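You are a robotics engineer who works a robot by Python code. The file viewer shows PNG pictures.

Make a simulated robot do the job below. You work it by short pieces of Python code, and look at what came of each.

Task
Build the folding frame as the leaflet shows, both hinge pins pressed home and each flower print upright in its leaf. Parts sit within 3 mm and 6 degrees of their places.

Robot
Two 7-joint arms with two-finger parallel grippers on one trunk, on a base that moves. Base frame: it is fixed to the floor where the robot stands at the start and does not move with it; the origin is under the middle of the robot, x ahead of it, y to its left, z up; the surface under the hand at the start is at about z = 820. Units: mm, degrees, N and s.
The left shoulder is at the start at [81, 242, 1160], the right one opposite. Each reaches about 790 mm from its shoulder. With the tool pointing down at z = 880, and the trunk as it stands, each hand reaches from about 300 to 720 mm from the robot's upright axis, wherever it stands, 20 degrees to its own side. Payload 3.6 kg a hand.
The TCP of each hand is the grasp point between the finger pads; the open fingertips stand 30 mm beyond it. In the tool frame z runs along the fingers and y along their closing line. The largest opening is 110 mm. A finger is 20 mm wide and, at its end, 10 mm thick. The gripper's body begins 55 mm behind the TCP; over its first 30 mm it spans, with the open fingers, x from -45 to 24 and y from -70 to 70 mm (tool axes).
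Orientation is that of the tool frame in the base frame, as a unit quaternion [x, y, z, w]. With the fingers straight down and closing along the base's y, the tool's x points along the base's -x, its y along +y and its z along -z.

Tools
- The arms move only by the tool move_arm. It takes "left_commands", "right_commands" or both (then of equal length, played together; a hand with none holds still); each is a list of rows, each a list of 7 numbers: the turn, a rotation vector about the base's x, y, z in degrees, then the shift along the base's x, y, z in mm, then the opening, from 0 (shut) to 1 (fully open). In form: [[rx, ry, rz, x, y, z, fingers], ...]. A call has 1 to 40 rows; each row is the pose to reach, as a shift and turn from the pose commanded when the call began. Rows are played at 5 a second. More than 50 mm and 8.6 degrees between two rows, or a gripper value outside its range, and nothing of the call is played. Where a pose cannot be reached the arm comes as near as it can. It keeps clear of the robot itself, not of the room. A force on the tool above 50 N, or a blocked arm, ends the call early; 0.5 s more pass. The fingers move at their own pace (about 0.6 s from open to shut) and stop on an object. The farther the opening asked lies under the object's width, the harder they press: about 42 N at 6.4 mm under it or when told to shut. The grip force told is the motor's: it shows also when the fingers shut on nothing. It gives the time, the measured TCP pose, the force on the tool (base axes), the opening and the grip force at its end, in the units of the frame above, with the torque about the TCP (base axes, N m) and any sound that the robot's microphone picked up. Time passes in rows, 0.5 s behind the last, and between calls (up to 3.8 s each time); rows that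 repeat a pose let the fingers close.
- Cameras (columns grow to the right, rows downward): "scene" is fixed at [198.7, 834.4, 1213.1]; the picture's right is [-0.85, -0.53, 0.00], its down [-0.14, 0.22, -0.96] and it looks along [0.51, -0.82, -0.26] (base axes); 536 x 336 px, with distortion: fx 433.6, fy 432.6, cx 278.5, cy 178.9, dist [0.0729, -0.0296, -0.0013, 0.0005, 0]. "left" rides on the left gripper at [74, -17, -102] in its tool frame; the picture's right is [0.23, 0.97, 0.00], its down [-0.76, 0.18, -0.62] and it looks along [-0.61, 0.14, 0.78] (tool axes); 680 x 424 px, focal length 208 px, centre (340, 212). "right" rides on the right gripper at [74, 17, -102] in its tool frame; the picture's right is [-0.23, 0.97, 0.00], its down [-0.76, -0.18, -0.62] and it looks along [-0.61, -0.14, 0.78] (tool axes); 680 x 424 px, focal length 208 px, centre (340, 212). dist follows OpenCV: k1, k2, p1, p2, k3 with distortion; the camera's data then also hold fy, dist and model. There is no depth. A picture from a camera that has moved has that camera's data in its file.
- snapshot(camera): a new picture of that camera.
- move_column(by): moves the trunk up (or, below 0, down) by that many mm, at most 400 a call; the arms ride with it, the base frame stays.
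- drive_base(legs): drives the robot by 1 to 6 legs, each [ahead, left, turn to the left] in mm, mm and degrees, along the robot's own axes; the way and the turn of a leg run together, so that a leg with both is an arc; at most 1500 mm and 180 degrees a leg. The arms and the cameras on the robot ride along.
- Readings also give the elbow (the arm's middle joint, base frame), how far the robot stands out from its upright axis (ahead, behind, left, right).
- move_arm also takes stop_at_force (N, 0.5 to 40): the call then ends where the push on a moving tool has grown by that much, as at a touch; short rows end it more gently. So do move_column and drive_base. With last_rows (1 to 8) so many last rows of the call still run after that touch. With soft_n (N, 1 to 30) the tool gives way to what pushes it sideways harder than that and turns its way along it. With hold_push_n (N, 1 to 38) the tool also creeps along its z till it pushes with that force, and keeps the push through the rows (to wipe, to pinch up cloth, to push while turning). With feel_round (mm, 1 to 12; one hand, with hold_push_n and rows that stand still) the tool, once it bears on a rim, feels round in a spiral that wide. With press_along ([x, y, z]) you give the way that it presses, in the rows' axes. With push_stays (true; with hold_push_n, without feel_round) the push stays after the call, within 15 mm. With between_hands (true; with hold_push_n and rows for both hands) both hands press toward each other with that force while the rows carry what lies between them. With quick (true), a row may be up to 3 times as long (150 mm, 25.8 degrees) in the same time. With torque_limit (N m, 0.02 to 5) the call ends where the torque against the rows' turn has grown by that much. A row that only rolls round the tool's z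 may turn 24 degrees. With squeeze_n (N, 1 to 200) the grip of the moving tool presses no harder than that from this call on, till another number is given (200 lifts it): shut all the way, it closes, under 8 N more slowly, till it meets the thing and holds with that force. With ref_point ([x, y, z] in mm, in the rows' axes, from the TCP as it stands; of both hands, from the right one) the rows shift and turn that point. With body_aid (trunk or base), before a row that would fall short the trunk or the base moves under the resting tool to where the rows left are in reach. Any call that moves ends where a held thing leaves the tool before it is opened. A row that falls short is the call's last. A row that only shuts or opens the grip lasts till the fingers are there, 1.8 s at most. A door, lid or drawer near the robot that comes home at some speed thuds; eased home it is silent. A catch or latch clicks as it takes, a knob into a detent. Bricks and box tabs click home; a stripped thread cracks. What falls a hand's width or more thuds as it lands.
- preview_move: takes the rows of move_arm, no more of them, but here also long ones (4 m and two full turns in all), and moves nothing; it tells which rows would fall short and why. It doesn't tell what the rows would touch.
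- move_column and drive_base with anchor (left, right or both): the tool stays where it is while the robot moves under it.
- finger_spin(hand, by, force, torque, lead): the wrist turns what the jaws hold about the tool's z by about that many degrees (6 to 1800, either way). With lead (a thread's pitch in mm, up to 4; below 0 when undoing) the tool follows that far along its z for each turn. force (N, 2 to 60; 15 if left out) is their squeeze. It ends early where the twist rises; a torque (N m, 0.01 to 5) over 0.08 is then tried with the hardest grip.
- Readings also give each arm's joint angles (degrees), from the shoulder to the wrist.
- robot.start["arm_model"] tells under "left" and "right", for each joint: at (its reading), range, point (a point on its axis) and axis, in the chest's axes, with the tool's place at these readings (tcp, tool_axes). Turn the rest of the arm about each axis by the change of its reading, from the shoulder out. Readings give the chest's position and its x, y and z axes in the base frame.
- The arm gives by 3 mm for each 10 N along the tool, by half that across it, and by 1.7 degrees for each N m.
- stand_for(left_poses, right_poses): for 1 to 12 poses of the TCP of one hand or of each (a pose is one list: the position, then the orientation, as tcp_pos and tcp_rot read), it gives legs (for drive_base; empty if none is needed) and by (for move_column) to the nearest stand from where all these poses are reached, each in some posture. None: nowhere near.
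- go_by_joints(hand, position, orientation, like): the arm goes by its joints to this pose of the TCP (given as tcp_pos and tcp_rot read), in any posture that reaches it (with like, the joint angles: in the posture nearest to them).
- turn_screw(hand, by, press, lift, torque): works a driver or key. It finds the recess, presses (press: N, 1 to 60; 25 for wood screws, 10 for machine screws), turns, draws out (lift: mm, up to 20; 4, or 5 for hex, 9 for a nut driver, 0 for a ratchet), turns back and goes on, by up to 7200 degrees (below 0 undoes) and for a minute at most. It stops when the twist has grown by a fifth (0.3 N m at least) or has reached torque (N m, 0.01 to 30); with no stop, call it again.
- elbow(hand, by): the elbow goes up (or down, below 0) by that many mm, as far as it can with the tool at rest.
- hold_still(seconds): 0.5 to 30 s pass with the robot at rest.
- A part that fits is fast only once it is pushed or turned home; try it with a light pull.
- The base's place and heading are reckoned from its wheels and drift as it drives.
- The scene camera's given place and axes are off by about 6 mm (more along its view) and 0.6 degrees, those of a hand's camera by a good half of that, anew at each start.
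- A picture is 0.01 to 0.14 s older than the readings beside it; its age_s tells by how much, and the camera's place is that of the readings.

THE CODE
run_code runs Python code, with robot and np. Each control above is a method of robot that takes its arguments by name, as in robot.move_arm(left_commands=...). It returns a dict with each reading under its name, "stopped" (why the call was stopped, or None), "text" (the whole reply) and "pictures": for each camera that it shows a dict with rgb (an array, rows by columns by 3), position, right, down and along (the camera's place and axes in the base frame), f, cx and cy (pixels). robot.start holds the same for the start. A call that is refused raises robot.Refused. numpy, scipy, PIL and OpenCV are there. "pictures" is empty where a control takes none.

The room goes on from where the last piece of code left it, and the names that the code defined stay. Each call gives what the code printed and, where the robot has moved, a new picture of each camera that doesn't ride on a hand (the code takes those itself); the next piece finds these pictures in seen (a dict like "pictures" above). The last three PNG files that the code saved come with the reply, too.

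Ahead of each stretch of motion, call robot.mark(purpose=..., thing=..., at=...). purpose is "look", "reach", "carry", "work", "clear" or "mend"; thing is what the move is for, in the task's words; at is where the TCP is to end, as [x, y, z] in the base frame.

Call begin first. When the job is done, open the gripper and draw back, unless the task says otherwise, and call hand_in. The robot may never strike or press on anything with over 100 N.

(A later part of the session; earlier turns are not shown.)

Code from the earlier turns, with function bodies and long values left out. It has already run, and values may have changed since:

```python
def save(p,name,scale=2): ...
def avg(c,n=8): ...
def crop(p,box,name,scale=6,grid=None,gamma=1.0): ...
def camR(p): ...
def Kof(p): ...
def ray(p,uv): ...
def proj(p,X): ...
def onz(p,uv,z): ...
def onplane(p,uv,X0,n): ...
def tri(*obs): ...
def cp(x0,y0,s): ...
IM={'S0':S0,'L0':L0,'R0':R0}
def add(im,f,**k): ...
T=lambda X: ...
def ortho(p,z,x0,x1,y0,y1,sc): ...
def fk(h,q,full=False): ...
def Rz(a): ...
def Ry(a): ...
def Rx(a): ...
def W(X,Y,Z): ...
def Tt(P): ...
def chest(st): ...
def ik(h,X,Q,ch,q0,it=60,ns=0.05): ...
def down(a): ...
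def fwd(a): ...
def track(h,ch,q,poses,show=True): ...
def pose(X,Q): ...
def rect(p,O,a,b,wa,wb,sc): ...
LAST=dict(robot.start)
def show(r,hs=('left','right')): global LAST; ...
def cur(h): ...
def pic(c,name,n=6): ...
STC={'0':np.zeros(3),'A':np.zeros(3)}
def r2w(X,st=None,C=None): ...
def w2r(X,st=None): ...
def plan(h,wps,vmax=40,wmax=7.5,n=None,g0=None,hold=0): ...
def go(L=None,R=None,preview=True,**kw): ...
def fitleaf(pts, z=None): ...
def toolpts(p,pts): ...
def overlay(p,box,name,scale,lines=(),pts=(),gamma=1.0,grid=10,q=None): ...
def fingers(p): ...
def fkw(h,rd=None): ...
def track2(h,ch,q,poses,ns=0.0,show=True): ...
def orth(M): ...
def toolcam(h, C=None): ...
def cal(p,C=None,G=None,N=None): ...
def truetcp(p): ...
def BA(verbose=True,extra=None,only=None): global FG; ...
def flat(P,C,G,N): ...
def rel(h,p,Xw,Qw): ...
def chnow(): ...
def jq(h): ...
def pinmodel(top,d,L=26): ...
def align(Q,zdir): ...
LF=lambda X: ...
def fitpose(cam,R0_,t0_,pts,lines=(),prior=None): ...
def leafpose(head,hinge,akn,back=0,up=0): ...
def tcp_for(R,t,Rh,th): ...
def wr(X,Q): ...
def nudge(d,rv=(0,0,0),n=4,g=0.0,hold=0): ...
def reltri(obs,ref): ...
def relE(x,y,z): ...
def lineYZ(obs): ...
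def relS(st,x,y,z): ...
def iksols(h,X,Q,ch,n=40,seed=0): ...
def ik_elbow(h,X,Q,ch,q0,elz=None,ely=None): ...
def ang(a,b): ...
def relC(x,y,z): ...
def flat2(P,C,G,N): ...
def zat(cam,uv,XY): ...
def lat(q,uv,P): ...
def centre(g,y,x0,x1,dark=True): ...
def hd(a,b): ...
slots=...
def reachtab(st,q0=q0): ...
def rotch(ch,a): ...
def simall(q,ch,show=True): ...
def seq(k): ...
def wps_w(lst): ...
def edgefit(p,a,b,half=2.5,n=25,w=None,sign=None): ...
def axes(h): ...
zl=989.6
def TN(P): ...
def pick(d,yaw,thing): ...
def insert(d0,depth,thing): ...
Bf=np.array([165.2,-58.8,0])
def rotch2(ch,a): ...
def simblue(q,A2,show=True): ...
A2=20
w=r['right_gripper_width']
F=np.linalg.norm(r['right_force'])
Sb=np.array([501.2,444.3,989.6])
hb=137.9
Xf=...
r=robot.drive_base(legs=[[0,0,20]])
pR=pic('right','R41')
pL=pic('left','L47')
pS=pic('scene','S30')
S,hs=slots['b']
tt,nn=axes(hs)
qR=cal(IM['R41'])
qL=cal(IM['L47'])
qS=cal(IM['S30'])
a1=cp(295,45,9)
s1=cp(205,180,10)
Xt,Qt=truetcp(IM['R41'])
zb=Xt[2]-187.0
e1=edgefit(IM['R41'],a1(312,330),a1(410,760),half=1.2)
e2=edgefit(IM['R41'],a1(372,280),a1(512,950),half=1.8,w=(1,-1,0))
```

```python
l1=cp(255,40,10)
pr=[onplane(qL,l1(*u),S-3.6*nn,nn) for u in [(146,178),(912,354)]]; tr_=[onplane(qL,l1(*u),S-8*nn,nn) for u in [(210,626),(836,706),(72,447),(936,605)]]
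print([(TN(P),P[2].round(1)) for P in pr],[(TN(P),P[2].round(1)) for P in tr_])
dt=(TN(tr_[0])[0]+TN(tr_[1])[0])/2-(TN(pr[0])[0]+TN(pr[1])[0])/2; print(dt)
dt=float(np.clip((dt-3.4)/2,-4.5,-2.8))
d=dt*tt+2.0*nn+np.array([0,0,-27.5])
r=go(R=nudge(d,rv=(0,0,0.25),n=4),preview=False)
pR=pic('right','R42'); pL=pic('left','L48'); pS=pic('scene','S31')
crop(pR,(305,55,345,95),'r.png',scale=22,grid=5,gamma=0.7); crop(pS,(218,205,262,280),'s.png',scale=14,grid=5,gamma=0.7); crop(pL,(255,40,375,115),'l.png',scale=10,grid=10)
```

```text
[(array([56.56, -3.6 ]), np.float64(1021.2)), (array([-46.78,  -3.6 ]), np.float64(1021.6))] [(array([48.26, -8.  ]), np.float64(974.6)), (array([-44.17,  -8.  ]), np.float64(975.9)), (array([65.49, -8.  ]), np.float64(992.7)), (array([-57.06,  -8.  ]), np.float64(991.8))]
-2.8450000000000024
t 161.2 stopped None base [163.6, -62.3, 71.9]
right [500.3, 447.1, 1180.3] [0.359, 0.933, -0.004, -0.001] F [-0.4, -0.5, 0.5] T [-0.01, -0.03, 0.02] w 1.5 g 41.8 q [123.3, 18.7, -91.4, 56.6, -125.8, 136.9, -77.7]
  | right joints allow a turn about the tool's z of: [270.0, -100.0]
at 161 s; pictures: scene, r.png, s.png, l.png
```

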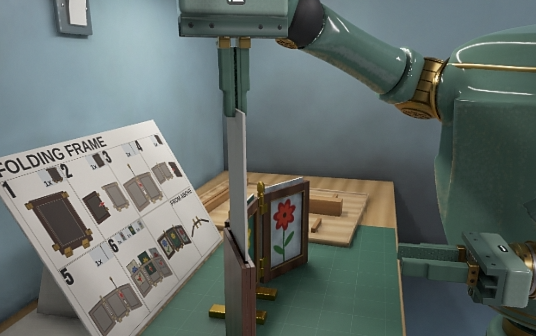

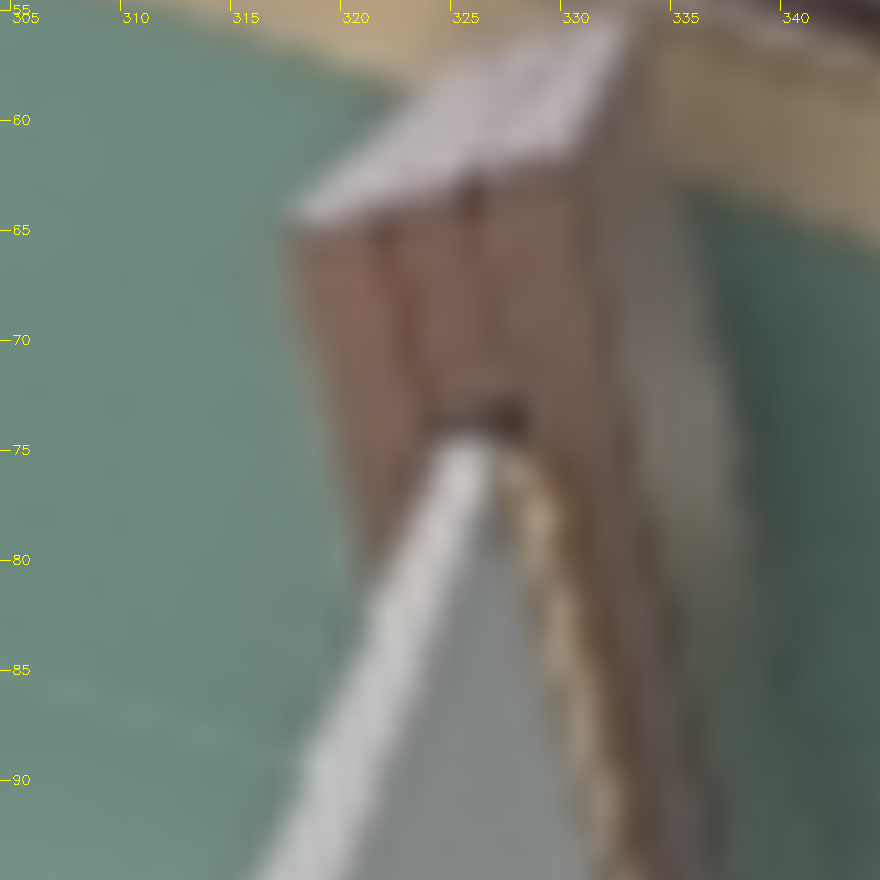

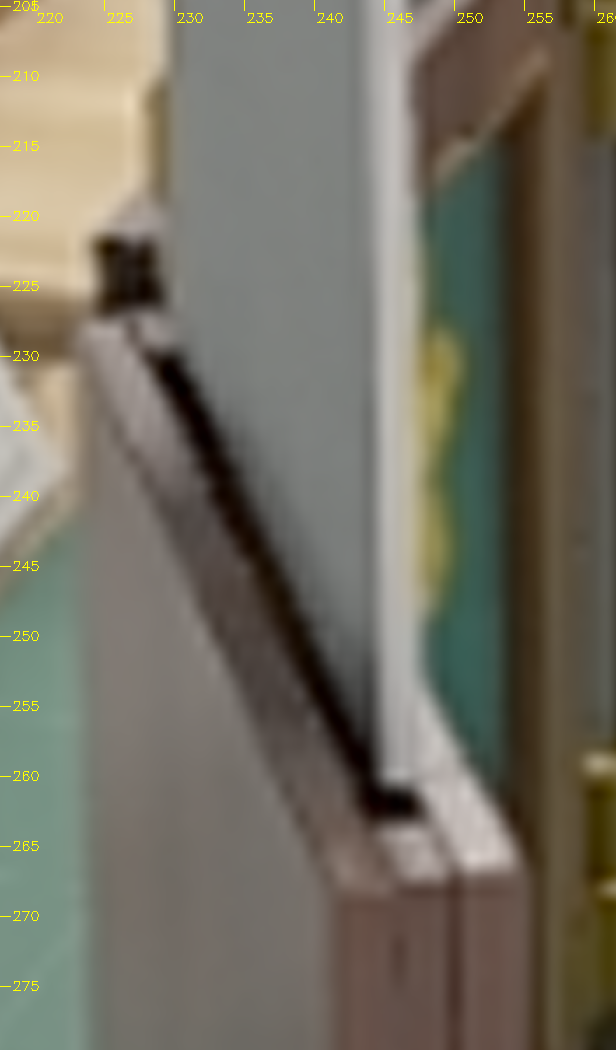

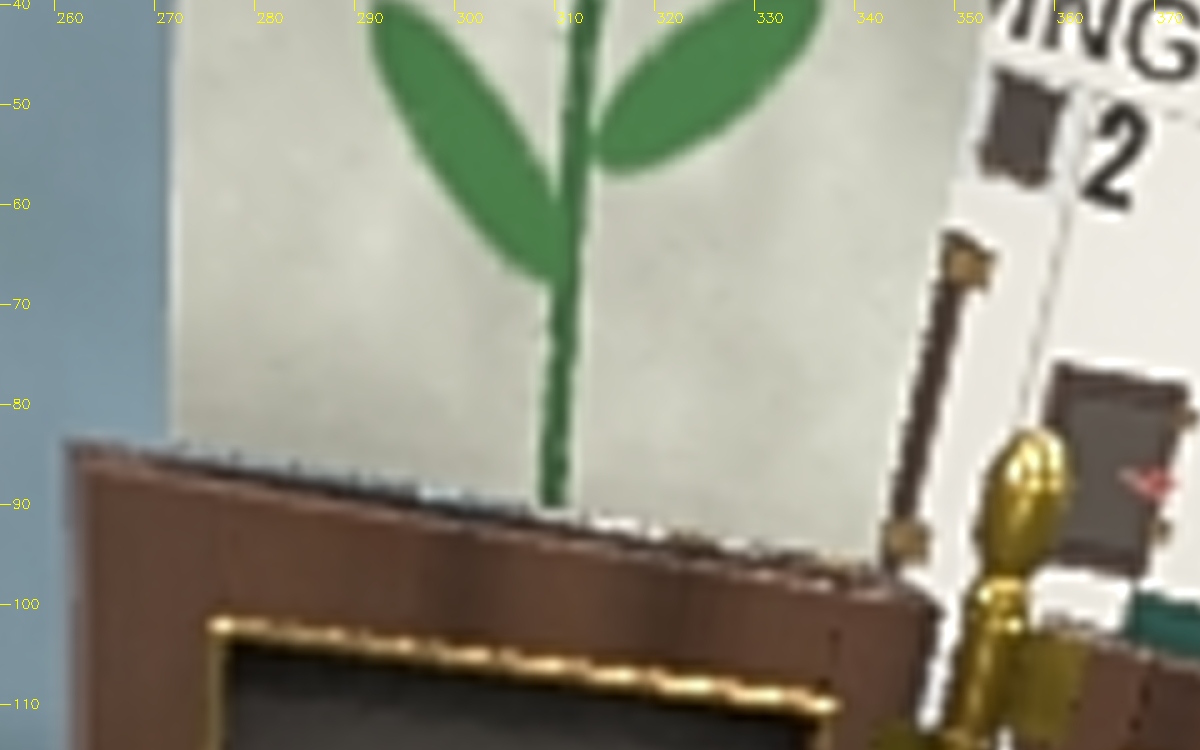

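```python
qR=cal(IM['R42']); qS=cal(IM['S31']); qL=cal(IM['L48'])
crop(IM['R42'],(330,130,365,170),'r.png',scale=22,grid=5,gamma=0.7); crop(IM['S31'],(220,212,240,242),'s.png',scale=30,grid=5,gamma=0.7)
Xt,Qt=truetcp(IM['R42']); zb=992.7
e1=edgefit(IM['R42'],(337.5,120),(345.3,154),half=1.3); print(e1,TN(onz(qR,e1[0],zb)),TN(onz(qR,e1[1],zb)))
e2=edgefit(IM['R42'],(334,78),(351,157),half=1.8,w=(1,-1,0)); print(e2,TN(onz(qR,e2[0],zl)),TN(onz(qR,e2[1],zl)))
print('model print',[TN(Xt+Qt@np.array([x,-0.8,187.5])) for x in (51,-51)])
# scene: slot walls from the picture before, print edges from this one
s_=IM['S28']
w1=edgefit(s_,(229.3,233),(243.2,261),half=1.5); w2=edgefit(s_,(233,233),(247.2,261),half=1.5)
print('slot back wall',[TN(onz(qS,u,zl)) for u in w1[:2]],'front wall',[TN(onz(qS,u,zl)) for u in w2[:2]])
v1=edgefit(IM['S31'],(229.3,196),(229.5,209),half=1.5); print(v1)
v0=edgefit(IM['S31'],(228.8,150),(229.2,185),half=1.8); print(v0)
v2=edgefit(IM['S31'],(243.8,215),(244.6,256),half=1.3); v3=edgefit(IM['S31'],(247,236),(247.5,251),half=1.3); print(v2,v3)
for nm,v,t in [('far back',v0,-51.1),('far back',v1,-51.1),('near back',v2,51.1),('near front',v3,51.1)]:
    P=[onplane(qS,u,S+tt*(t+0.6),tt) for u in v[:2]]; print(nm,[(TN(p_)[1],p_[2].round(1)) for p_ in P])
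```

```text
(array([337.79, 119.93]), array([345.31, 154.  ]), np.float64(0.07280915336949943)) [0.35 1.62] [-47.62   1.55]
(array([333.81,  78.04]), array([351.81, 156.83]), np.float64(0.18855875579670564)) [46.22  7.55] [-55.38   9.82]
model print [array([52.4 , -0.79]), array([-49.6 ,  -0.45])]
slot back wall [array([-40.43,   3.41]), array([46.25,  2.58])] front wall [array([-39.5,  -1.7]), array([46.78, -2.77])]
(array([229.12, 196.  ]), array([229.47, 209.  ]), np.float64(0.08300338483954829))
(array([227.26, 150.02]), array([228.55, 185.01]), np.float64(0.11087786922786756))
(array([244.37, 214.99]), array([244.68, 256.  ]), np.float64(0.027609580338643733)) (array([247.67, 235.98]), array([247.57, 251.  ]), np.float64(0.07044276748048067))
far back [(np.float64(1.53), np.float64(1099.6)), (np.float64(1.08), np.float64(1052.9))]
far back [(np.float64(0.7), np.float64(1037.7)), (np.float64(0.67), np.float64(1019.6))]
near back [(np.float64(0.84), np.float64(1047.3)), (np.float64(1.21), np.float64(998.5))]
near front [(np.float64(-2.51), np.float64(1022.2)), (np.float64(-2.17), np.float64(1004.1))]
at 161 s; pictures: r.png, s.png
```

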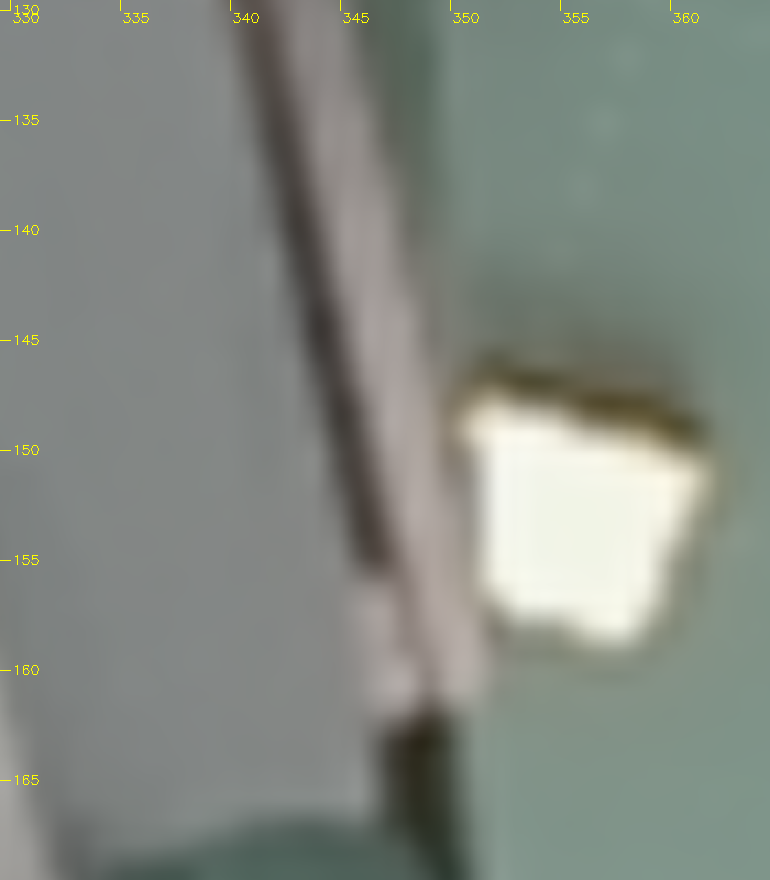

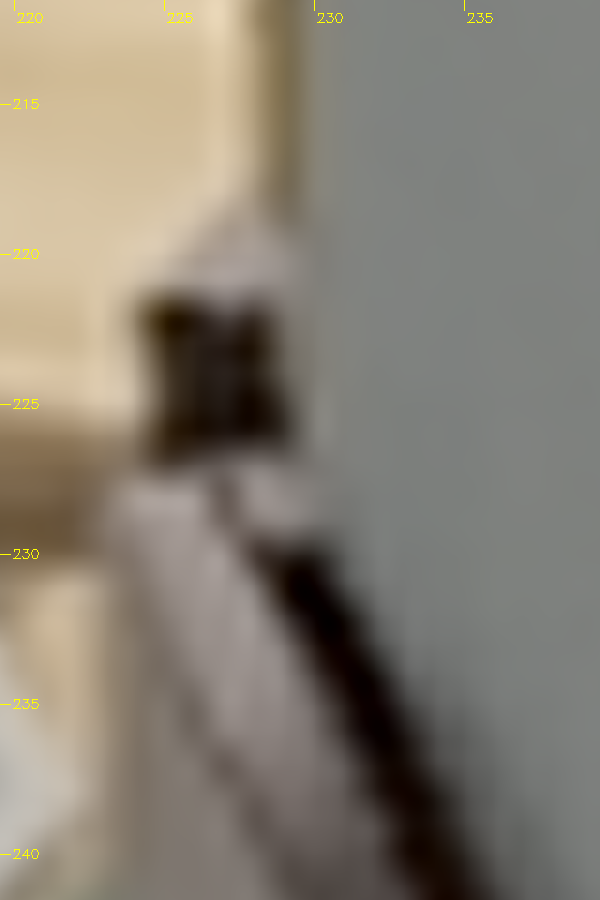

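```python
r=go(R=nudge(0.65*nn+np.array([0,0,-1.3]),rv=(0,0,0.55),n=2),preview=False)
pR=pic('right','R43'); pL=pic('left','L49'); pS=pic('scene','S32')
qR=cal(pR); qS=cal(pS); zb=991.4
e1=edgefit(pR,(337.5,120),(345.3,154),half=1.3); print(e1,TN(onz(qR,e1[0],zb)),TN(onz(qR,e1[1],zb)))
e2=edgefit(pR,(333.5,78),(351,157),half=1.8,w=(1,-1,0)); print(e2,TN(onz(qR,e2[0],zl)),TN(onz(qR,e2[1],zl)))
v1=edgefit(pS,(228.6,196),(228.9,207),half=1.5); v0=edgefit(pS,(226.6,150),(227.8,185),half=1.8)
v2=edgefit(pS,(244.2,215),(244.6,256),half=1.3); v3=edgefit(pS,(247.4,236),(247.5,251),half=1.3)
for nm,v,t in [('far back',v0,-51.1),('far back',v1,-51.1),('near back',v2,51.1),('near front',v3,51.1)]:
    P=[onplane(qS,u,S+tt*(t+0.6),tt) for u in v[:2]]; print(nm,[(TN(p_)[1],p_[2].round(1)) for p_ in P])
crop(pR,(305,55,345,95),'r.png',scale=22,grid=5,gamma=0.7); crop(pR,(330,130,365,170),'r2.png',scale=22,grid=5,gamma=0.7); crop(pS,(218,205,262,280),'s.png',scale=14,grid=5,gamma=0.7)
```

```text
t 161.6 stopped None base [163.6, -62.3, 71.9]
right [499.9, 449.4, 1178.8] [0.355, 0.935, -0.003, -0.002] F [0.0, 0.8, -1.1] T [0.03, 0.05, -0.01] w 1.5 g 41.8 q [123.3, 18.6, -91.5, 56.4, -125.7, 136.7, -78.3]
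  | right joints allow a turn about the tool's z of: [270.0, -100.0]
(array([337.68, 119.96]), array([345.03, 154.06]), np.float64(0.06222720152298751)) [0.19 2.47] [-48.17   2.51]
(array([333.54,  77.99]), array([351.24, 156.95]), np.float64(0.13940606116137147)) [46.67  8.  ] [-55.34  10.5 ]
far back [(np.float64(2.7), np.float64(1099.7)), (np.float64(2.18), np.float64(1053.0))]
far back [(np.float64(1.74), np.float64(1037.8)), (np.float64(1.86), np.float64(1022.5))]
near back [(np.float64(1.15), np.float64(1047.3)), (np.float64(1.18), np.float64(998.5))]
near front [(np.float64(-2.72), np.float64(1022.2)), (np.float64(-1.98), np.float64(1004.2))]
at 162 s; pictures: scene, r.png, r2.png, s.png
```

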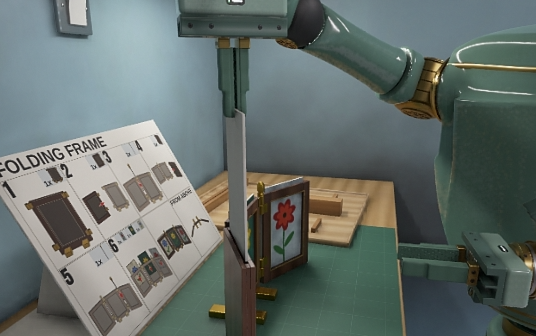

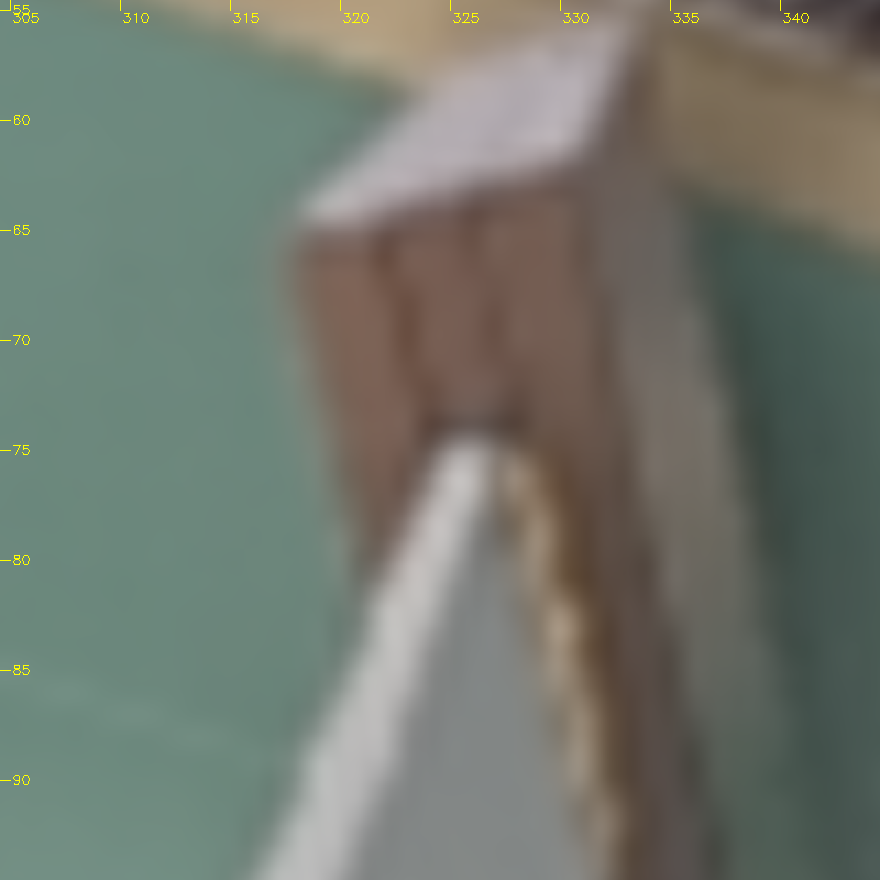

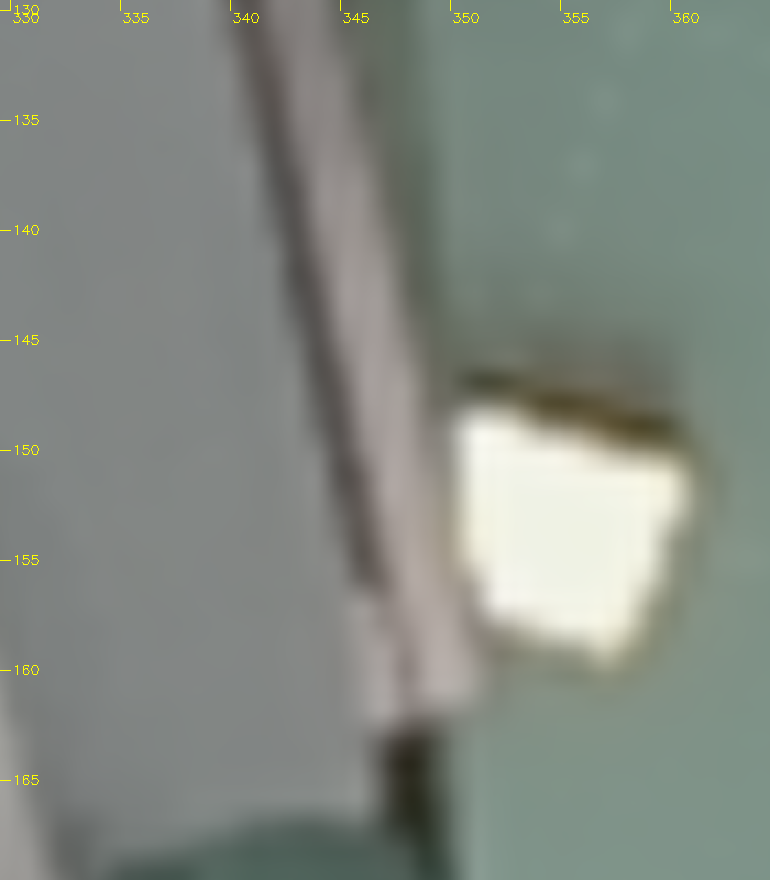

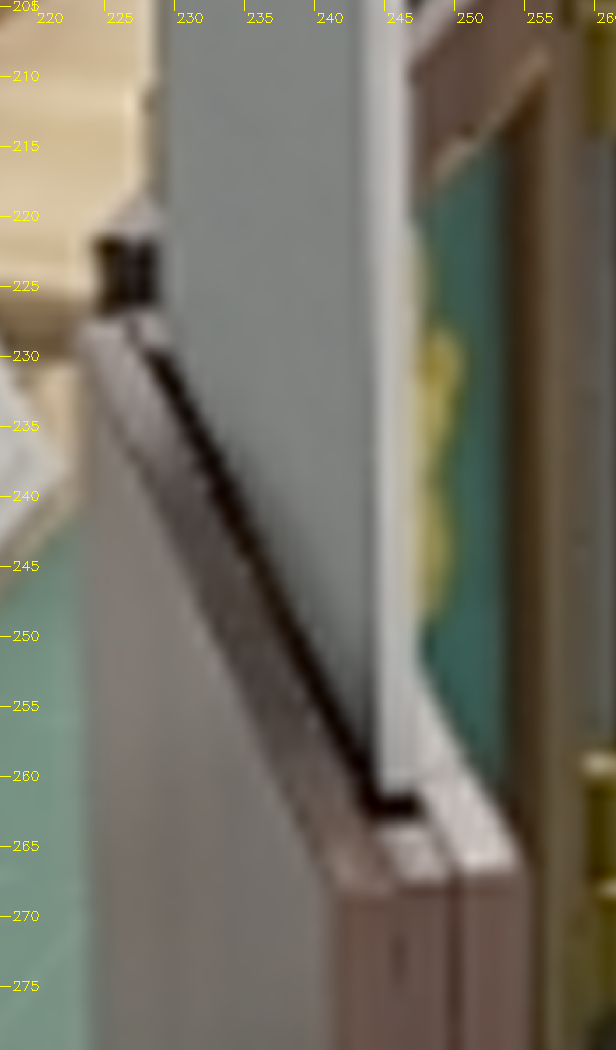

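```python
r=insert(0.35*nn-0.35*tt,156.8,'blue flower print')
pR=pic('right','R44'); pL=pic('left','L50'); pS=pic('scene','S33')
crop(pR,(270,40,410,260),'r.png',scale=5,grid=10); crop(pS,(205,170,285,290),'s.png',scale=8,grid=10); crop(pL,(245,50,385,205),'l.png',scale=7,grid=10)
```

```text
t 168.9 stopped None base [163.6, -62.3, 71.9]
right [501.6, 449.6, 1021.8] [0.355, 0.935, -0.003, -0.002] F [0.6, 0.9, -0.4] T [0.0, 0.02, -0.05] w 1.5 g 42.0 q [102.8, 25.7, -84.7, 72.6, -130.0, 120.1, -60.4]
  | right joints allow a turn about the tool's z of: [250.0, -120.0]
at 169 s; pictures: scene, r.png, s.png, l.png
```

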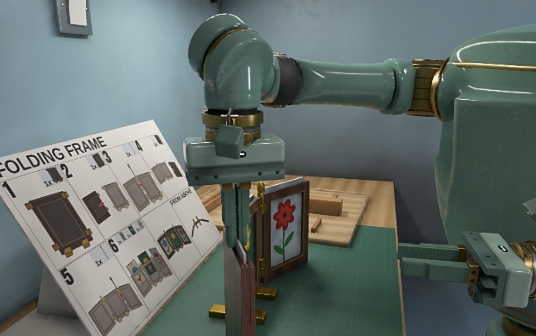

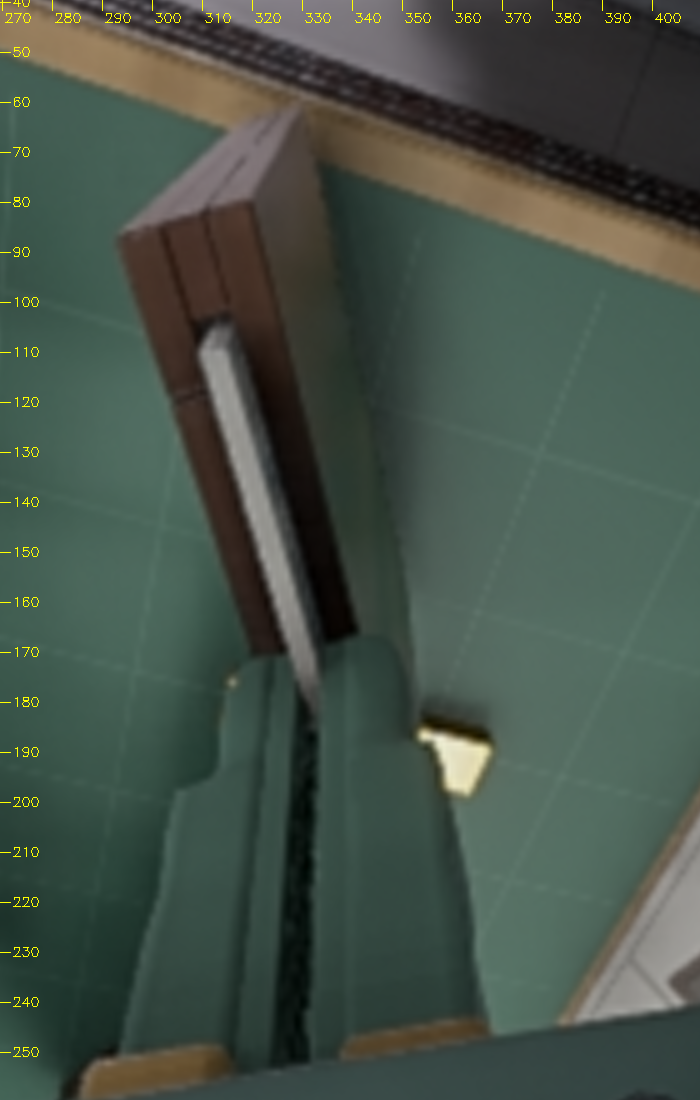

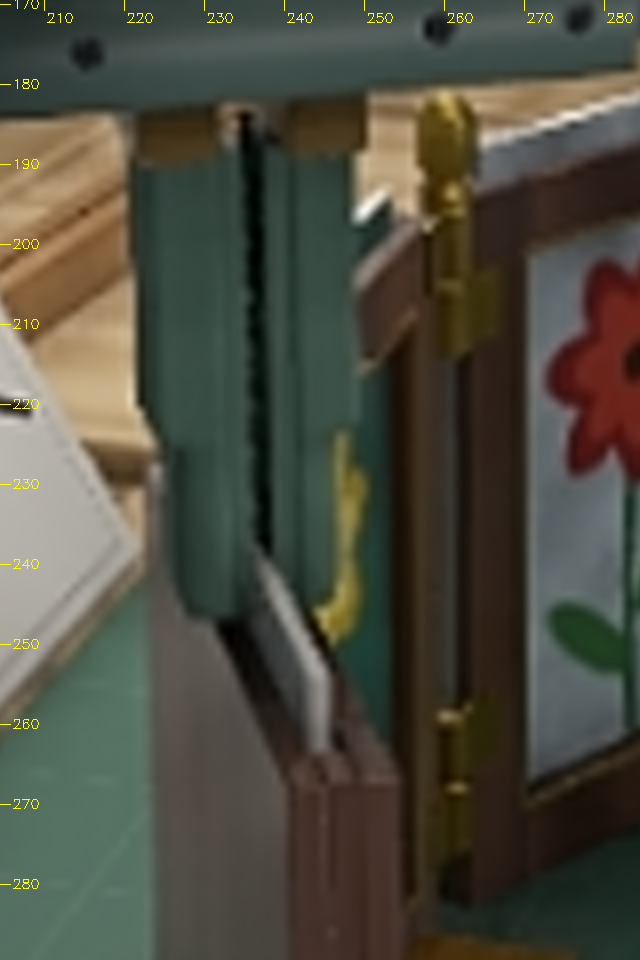

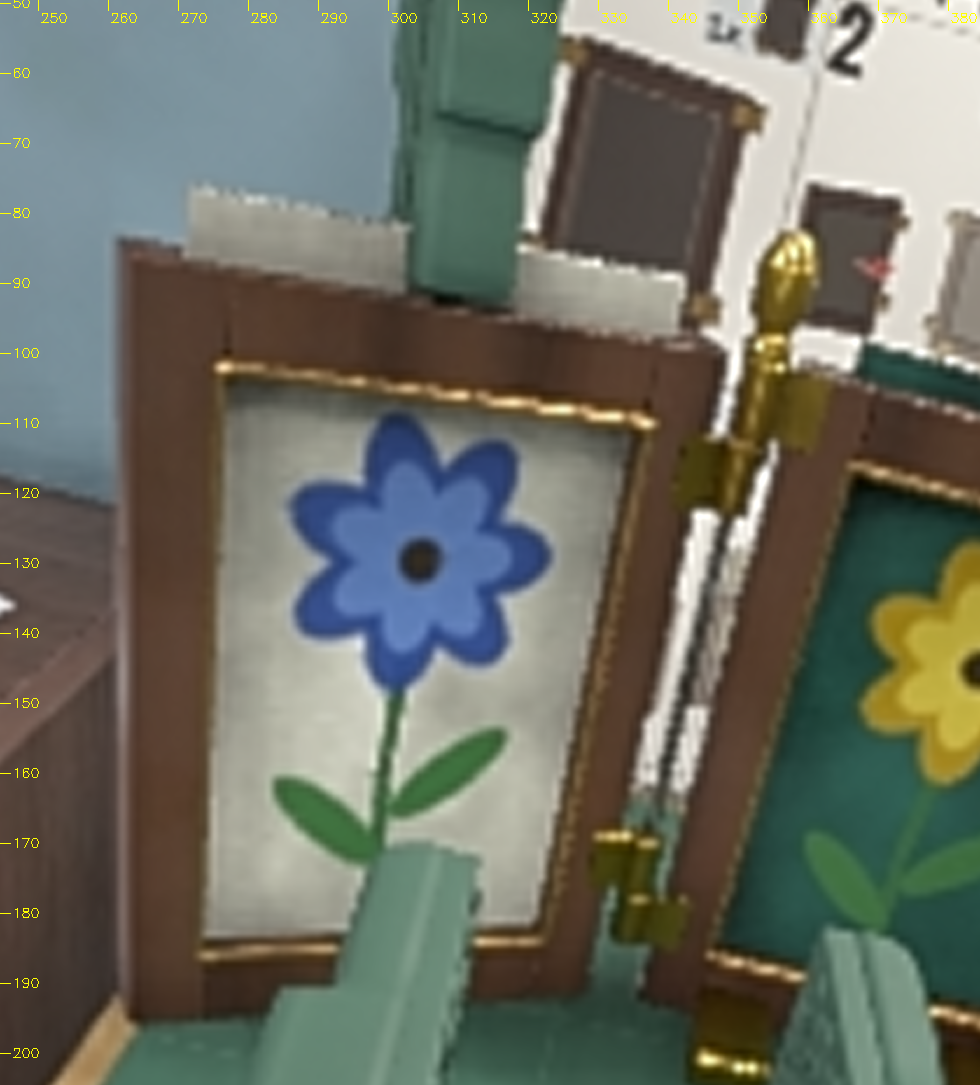

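```python
X0,Q0=cur('right')
b=-nn
robot.mark(purpose='clear',thing='blue flower print',at=[float(v) for v in X0+b*70+np.array([0,0,125])])
g=40/110
rows=[[0,0,0,0,0,0,26/110],[0,0,0,0,0,0,26/110]]+[[0,0,0,*(b*k+np.array([0,0,u])),gg] for k,u,gg in ((0,6,0.26),(0,24,0.3),(8,52,0.36),(28,84,0.42),(52,110,0.48),(66,122,0.5),(70,125,0.5))]
r=go(R=[[float(v) for v in w] for w in rows])
pR=pic('right','R45'); pL=pic('left','L51'); pS=pic('scene','S34')
save(pR,'r.png'); crop(pS,(80,140,340,336),'s.png',scale=5); crop(pL,(245,50,545,255),'l.png',scale=4)
```

```text
t 171.8 stopped None base [163.6, -62.3, 71.9]
right [453.7, 397.3, 1146.7] [0.351, 0.936, -0.001, -0.001] F [-0.6, 0.2, -0.8] T [0.02, 0.02, -0.03] w 54.3 g 0.2 q [118.1, 26.1, -83.4, 82.0, -125.6, 135.0, -58.4]
  | right joints allow a turn about the tool's z of: [250.0, -120.0]
at 172 s; pictures: scene, r.png, s.png, l.png
```

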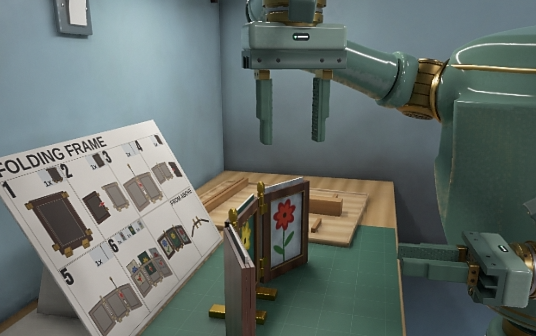

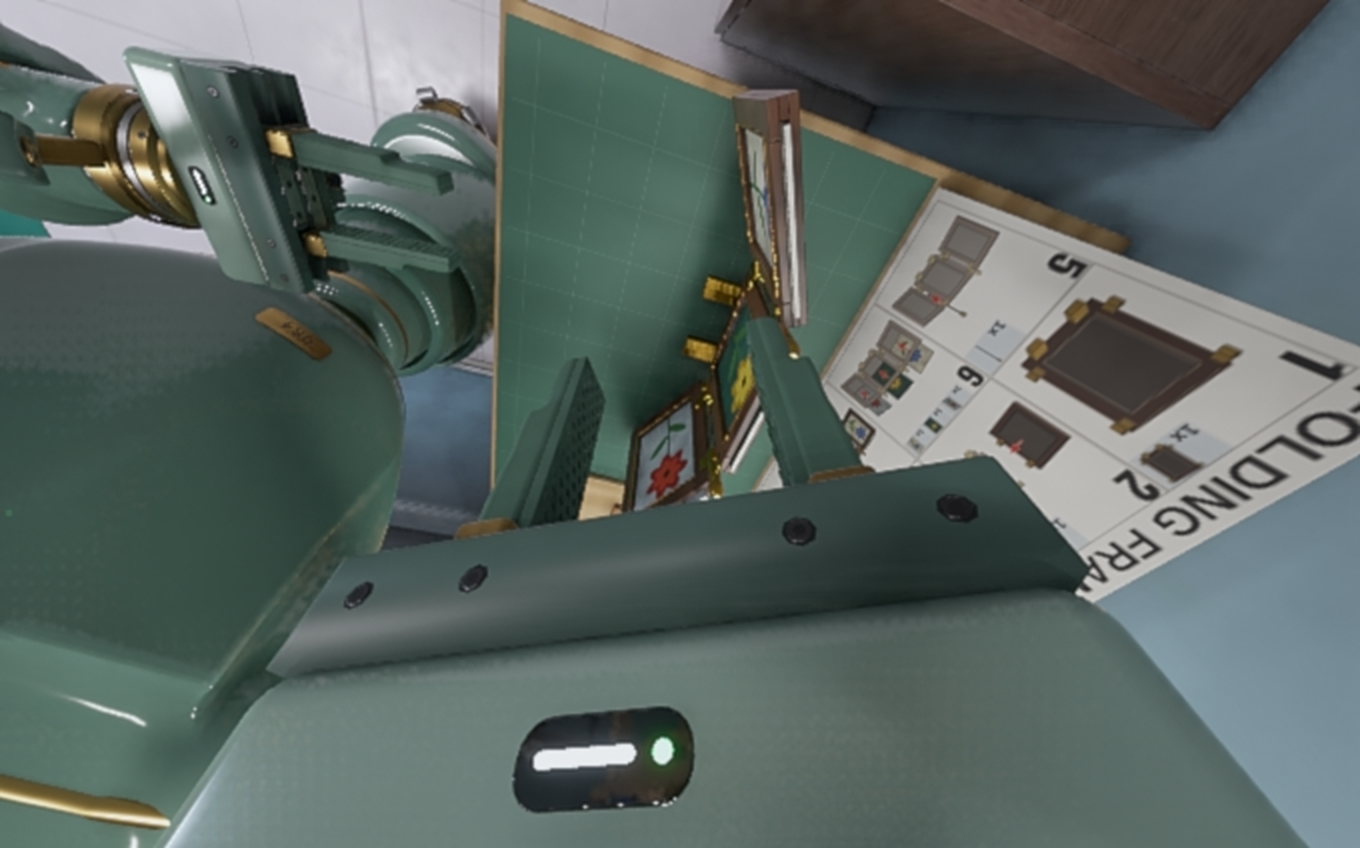

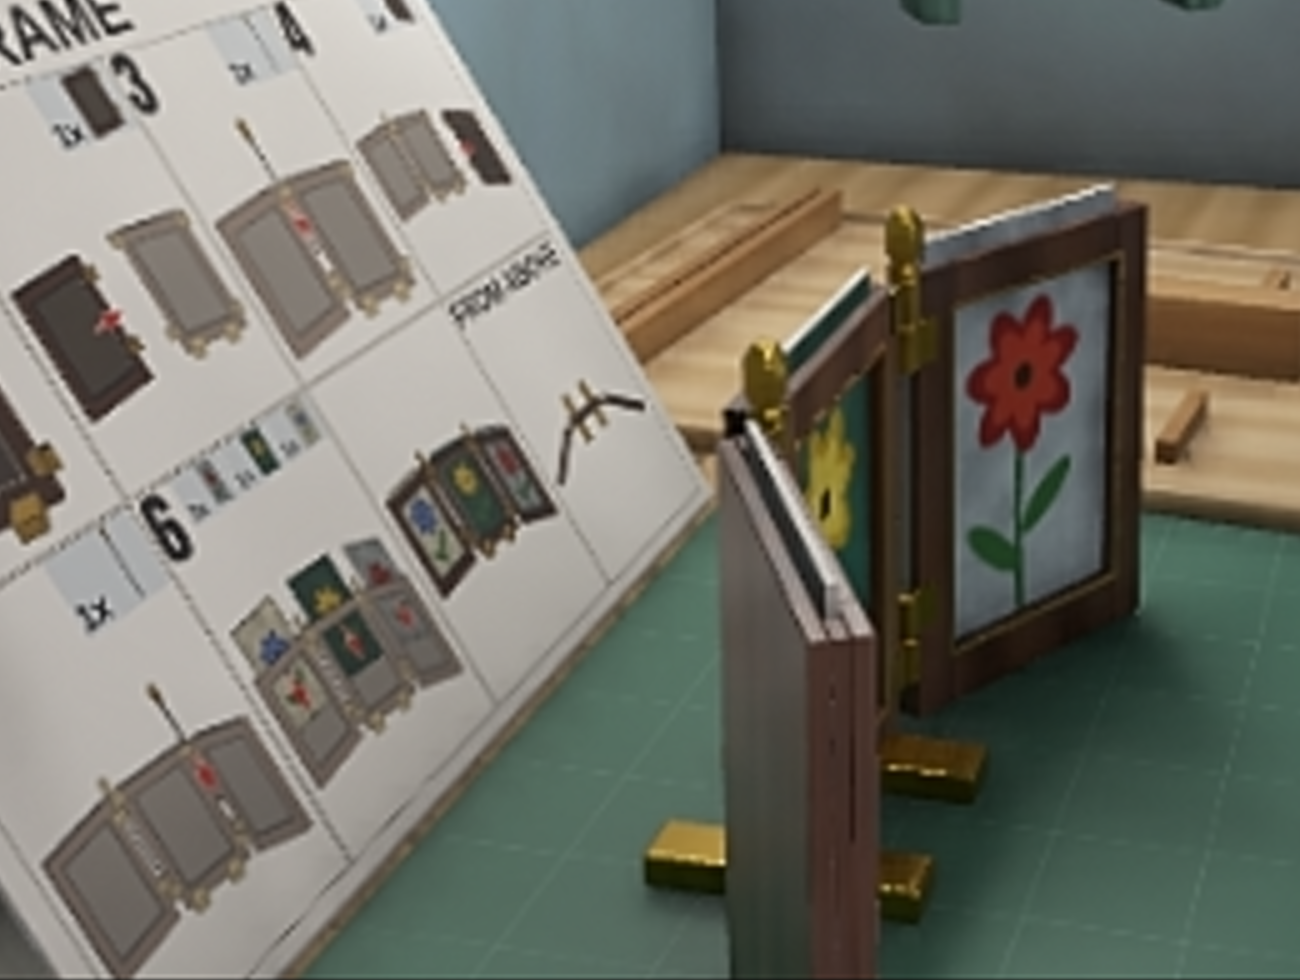

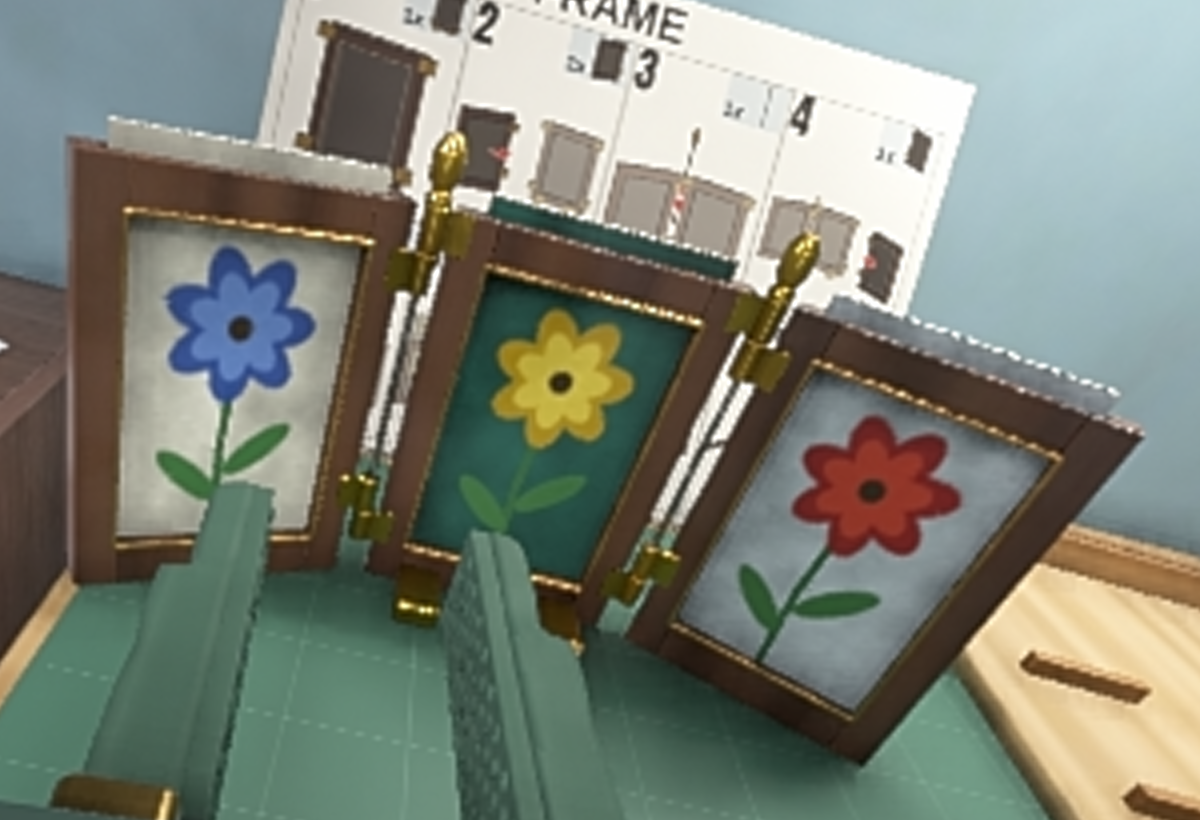

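```python
from PIL import Image
import cv2
def rot_crop(p,box,scale,k):
    im=p['rgb'][box[1]:box[3],box[0]:box[2]]
    im=cv2.resize(np.asarray(im,np.uint8),None,fx=scale,fy=scale,interpolation=cv2.INTER_LANCZOS4)
    return np.rot90(im,k)
Image.fromarray(rot_crop(IM['R25'],(370,195,450,255),14,2)).save('r.png')
Image.fromarray(rot_crop(IM['R40'],(372,78,412,145),16,1)).save('r2.png')
print([ (k,IM[k].get('stand')) for k in IM if k[0]=='L'][:25])
crop(IM['S34'],(150,215,215,265),'s.png',scale=18)
```

```text
[('L0', None), ('L1', None), ('L2', None), ('L3', None), ('L4', None), ('L5', None), ('L6', None), ('L7', None), ('L8', None), ('L9', None), ('L10', None), ('L11', None), ('L12', None), ('L13', None), ('L14', None), ('L15', None), ('L16', None), ('L17', None), ('L18', None), ('L19', None), ('L20', None), ('L21', None), ('L22', None), ('L23', None), ('L24', None)]
at 172 s; pictures: r.png, r2.png, s.png
```

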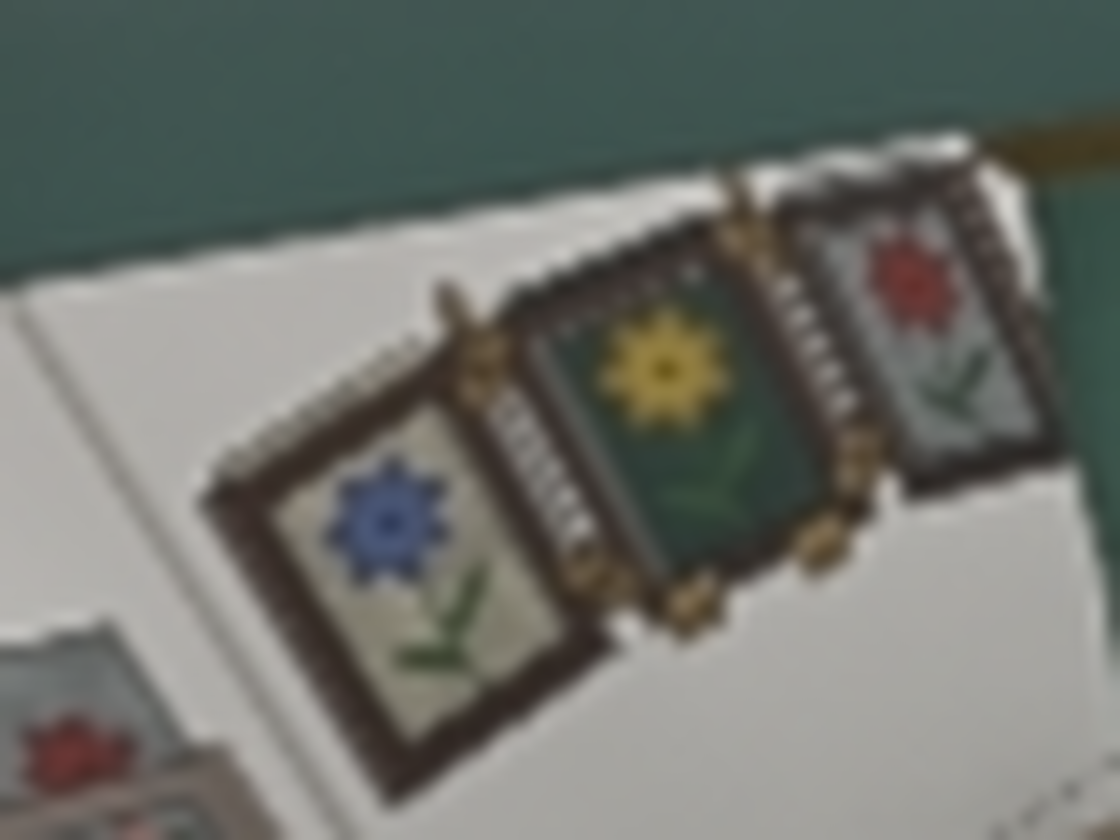

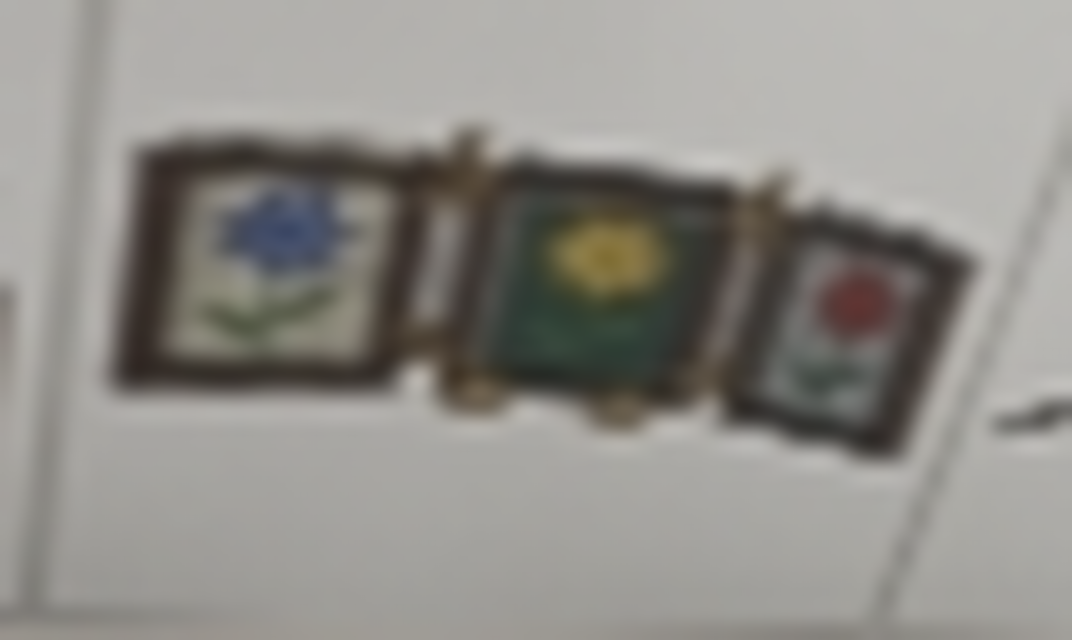

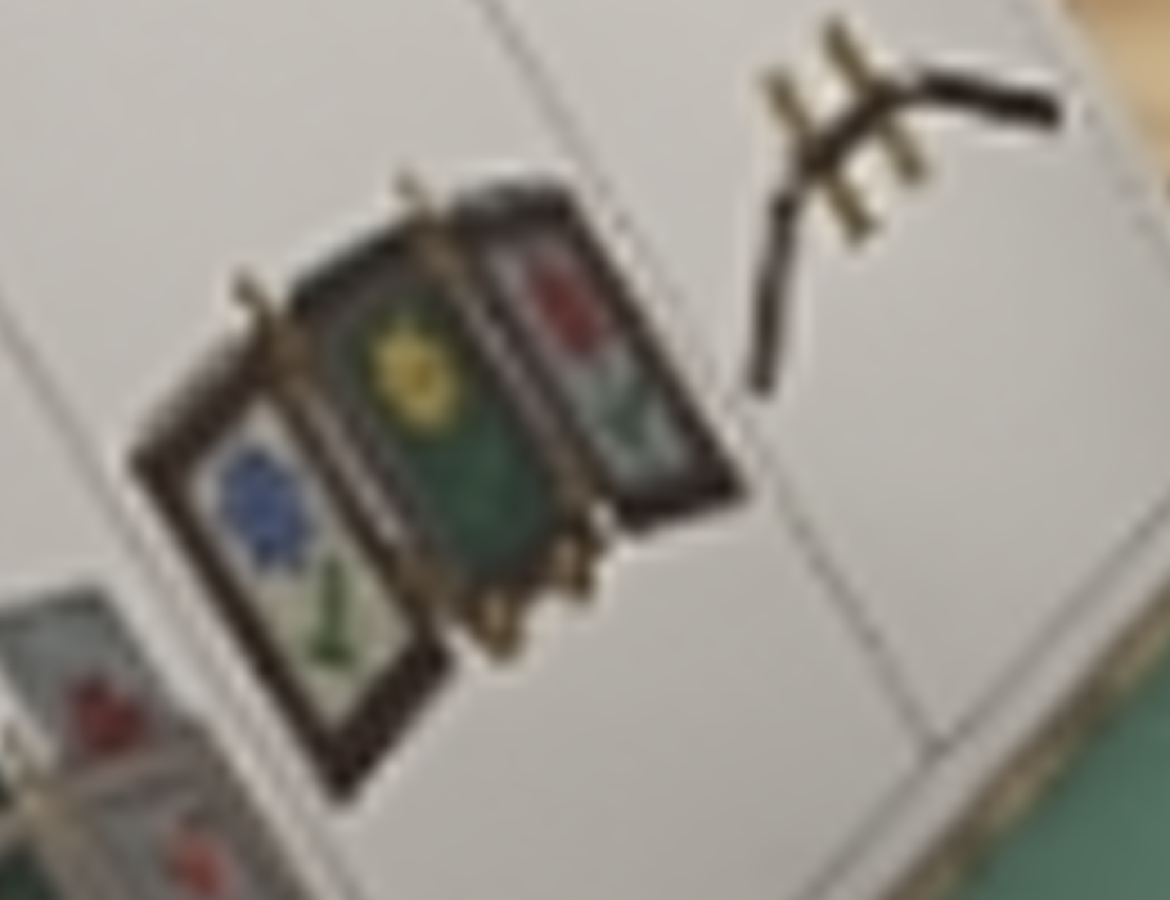

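```python
qS=cal(IM['S34']); qL=cal(IM['L51']); l1=cp(245,50,4); s5=cp(80,140,5)
# register stand G for the left camera by the two knob tops is not needed for relative heights
out={}
for k,(pt,fr) in {'b':([(110,119),(392,171)],[(126,210),(372,241)]),'y':([(494,198),(736,262)],[(487,267),(702,322)]),'r':([(836,297),(1120,393)],[(816,363),(1061,457)])}.items():
    S_,h_=slots[k]; t_,n_=axes(h_)
    zp=[onplane(qL,l1(*u),S_-1.5*n_,n_)[2] for u in pt]; zt=[onplane(qL,l1(*u),S_-8*n_,n_)[2] for u in fr]
    print(k,'print top over window trim',np.round(np.array(zp)-np.array(zt),1))
zt=995.7
for nm,a_,b_ in [('left',(748,421),(833,586)),('mid',(867,269),(787,353)),('right',(1112,186),(927,241))]:
    A_,B_=onz(qS,s5(*a_),zt),onz(qS,s5(*b_),zt); print(nm,A_.round(1),B_.round(1),round(hd(A_,B_),1))
a=IM['S18']['rgb'].astype(float); b_=IM['S34']['rgb'].astype(float)
st=robot.start['pictures']['scene']['rgb']
Image.fromarray(np.concatenate([np.asarray(st,np.uint8),np.asarray(IM['S34']['rgb'],np.uint8)],0)).resize((1072,1344),Image.LANCZOS).save('s.png')
crop(IM['L51'],(335,70,470,210),'l.png',scale=8)
```

```text
b print top over window trim [24.2 23.2]
y print top over window trim [23.2 23.1]
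r print top over window trim [23.2 24.5]
left [544.5 405.6 995.7] [464.5 475.9 995.7] 138.7
mid [598.3 274.1 995.7] [569.4 355.7 995.7] 109.5
right [581.9 135.2 995.7] [599.9 235.7 995.7] 79.9
at 172 s; pictures: s.png, l.png
```

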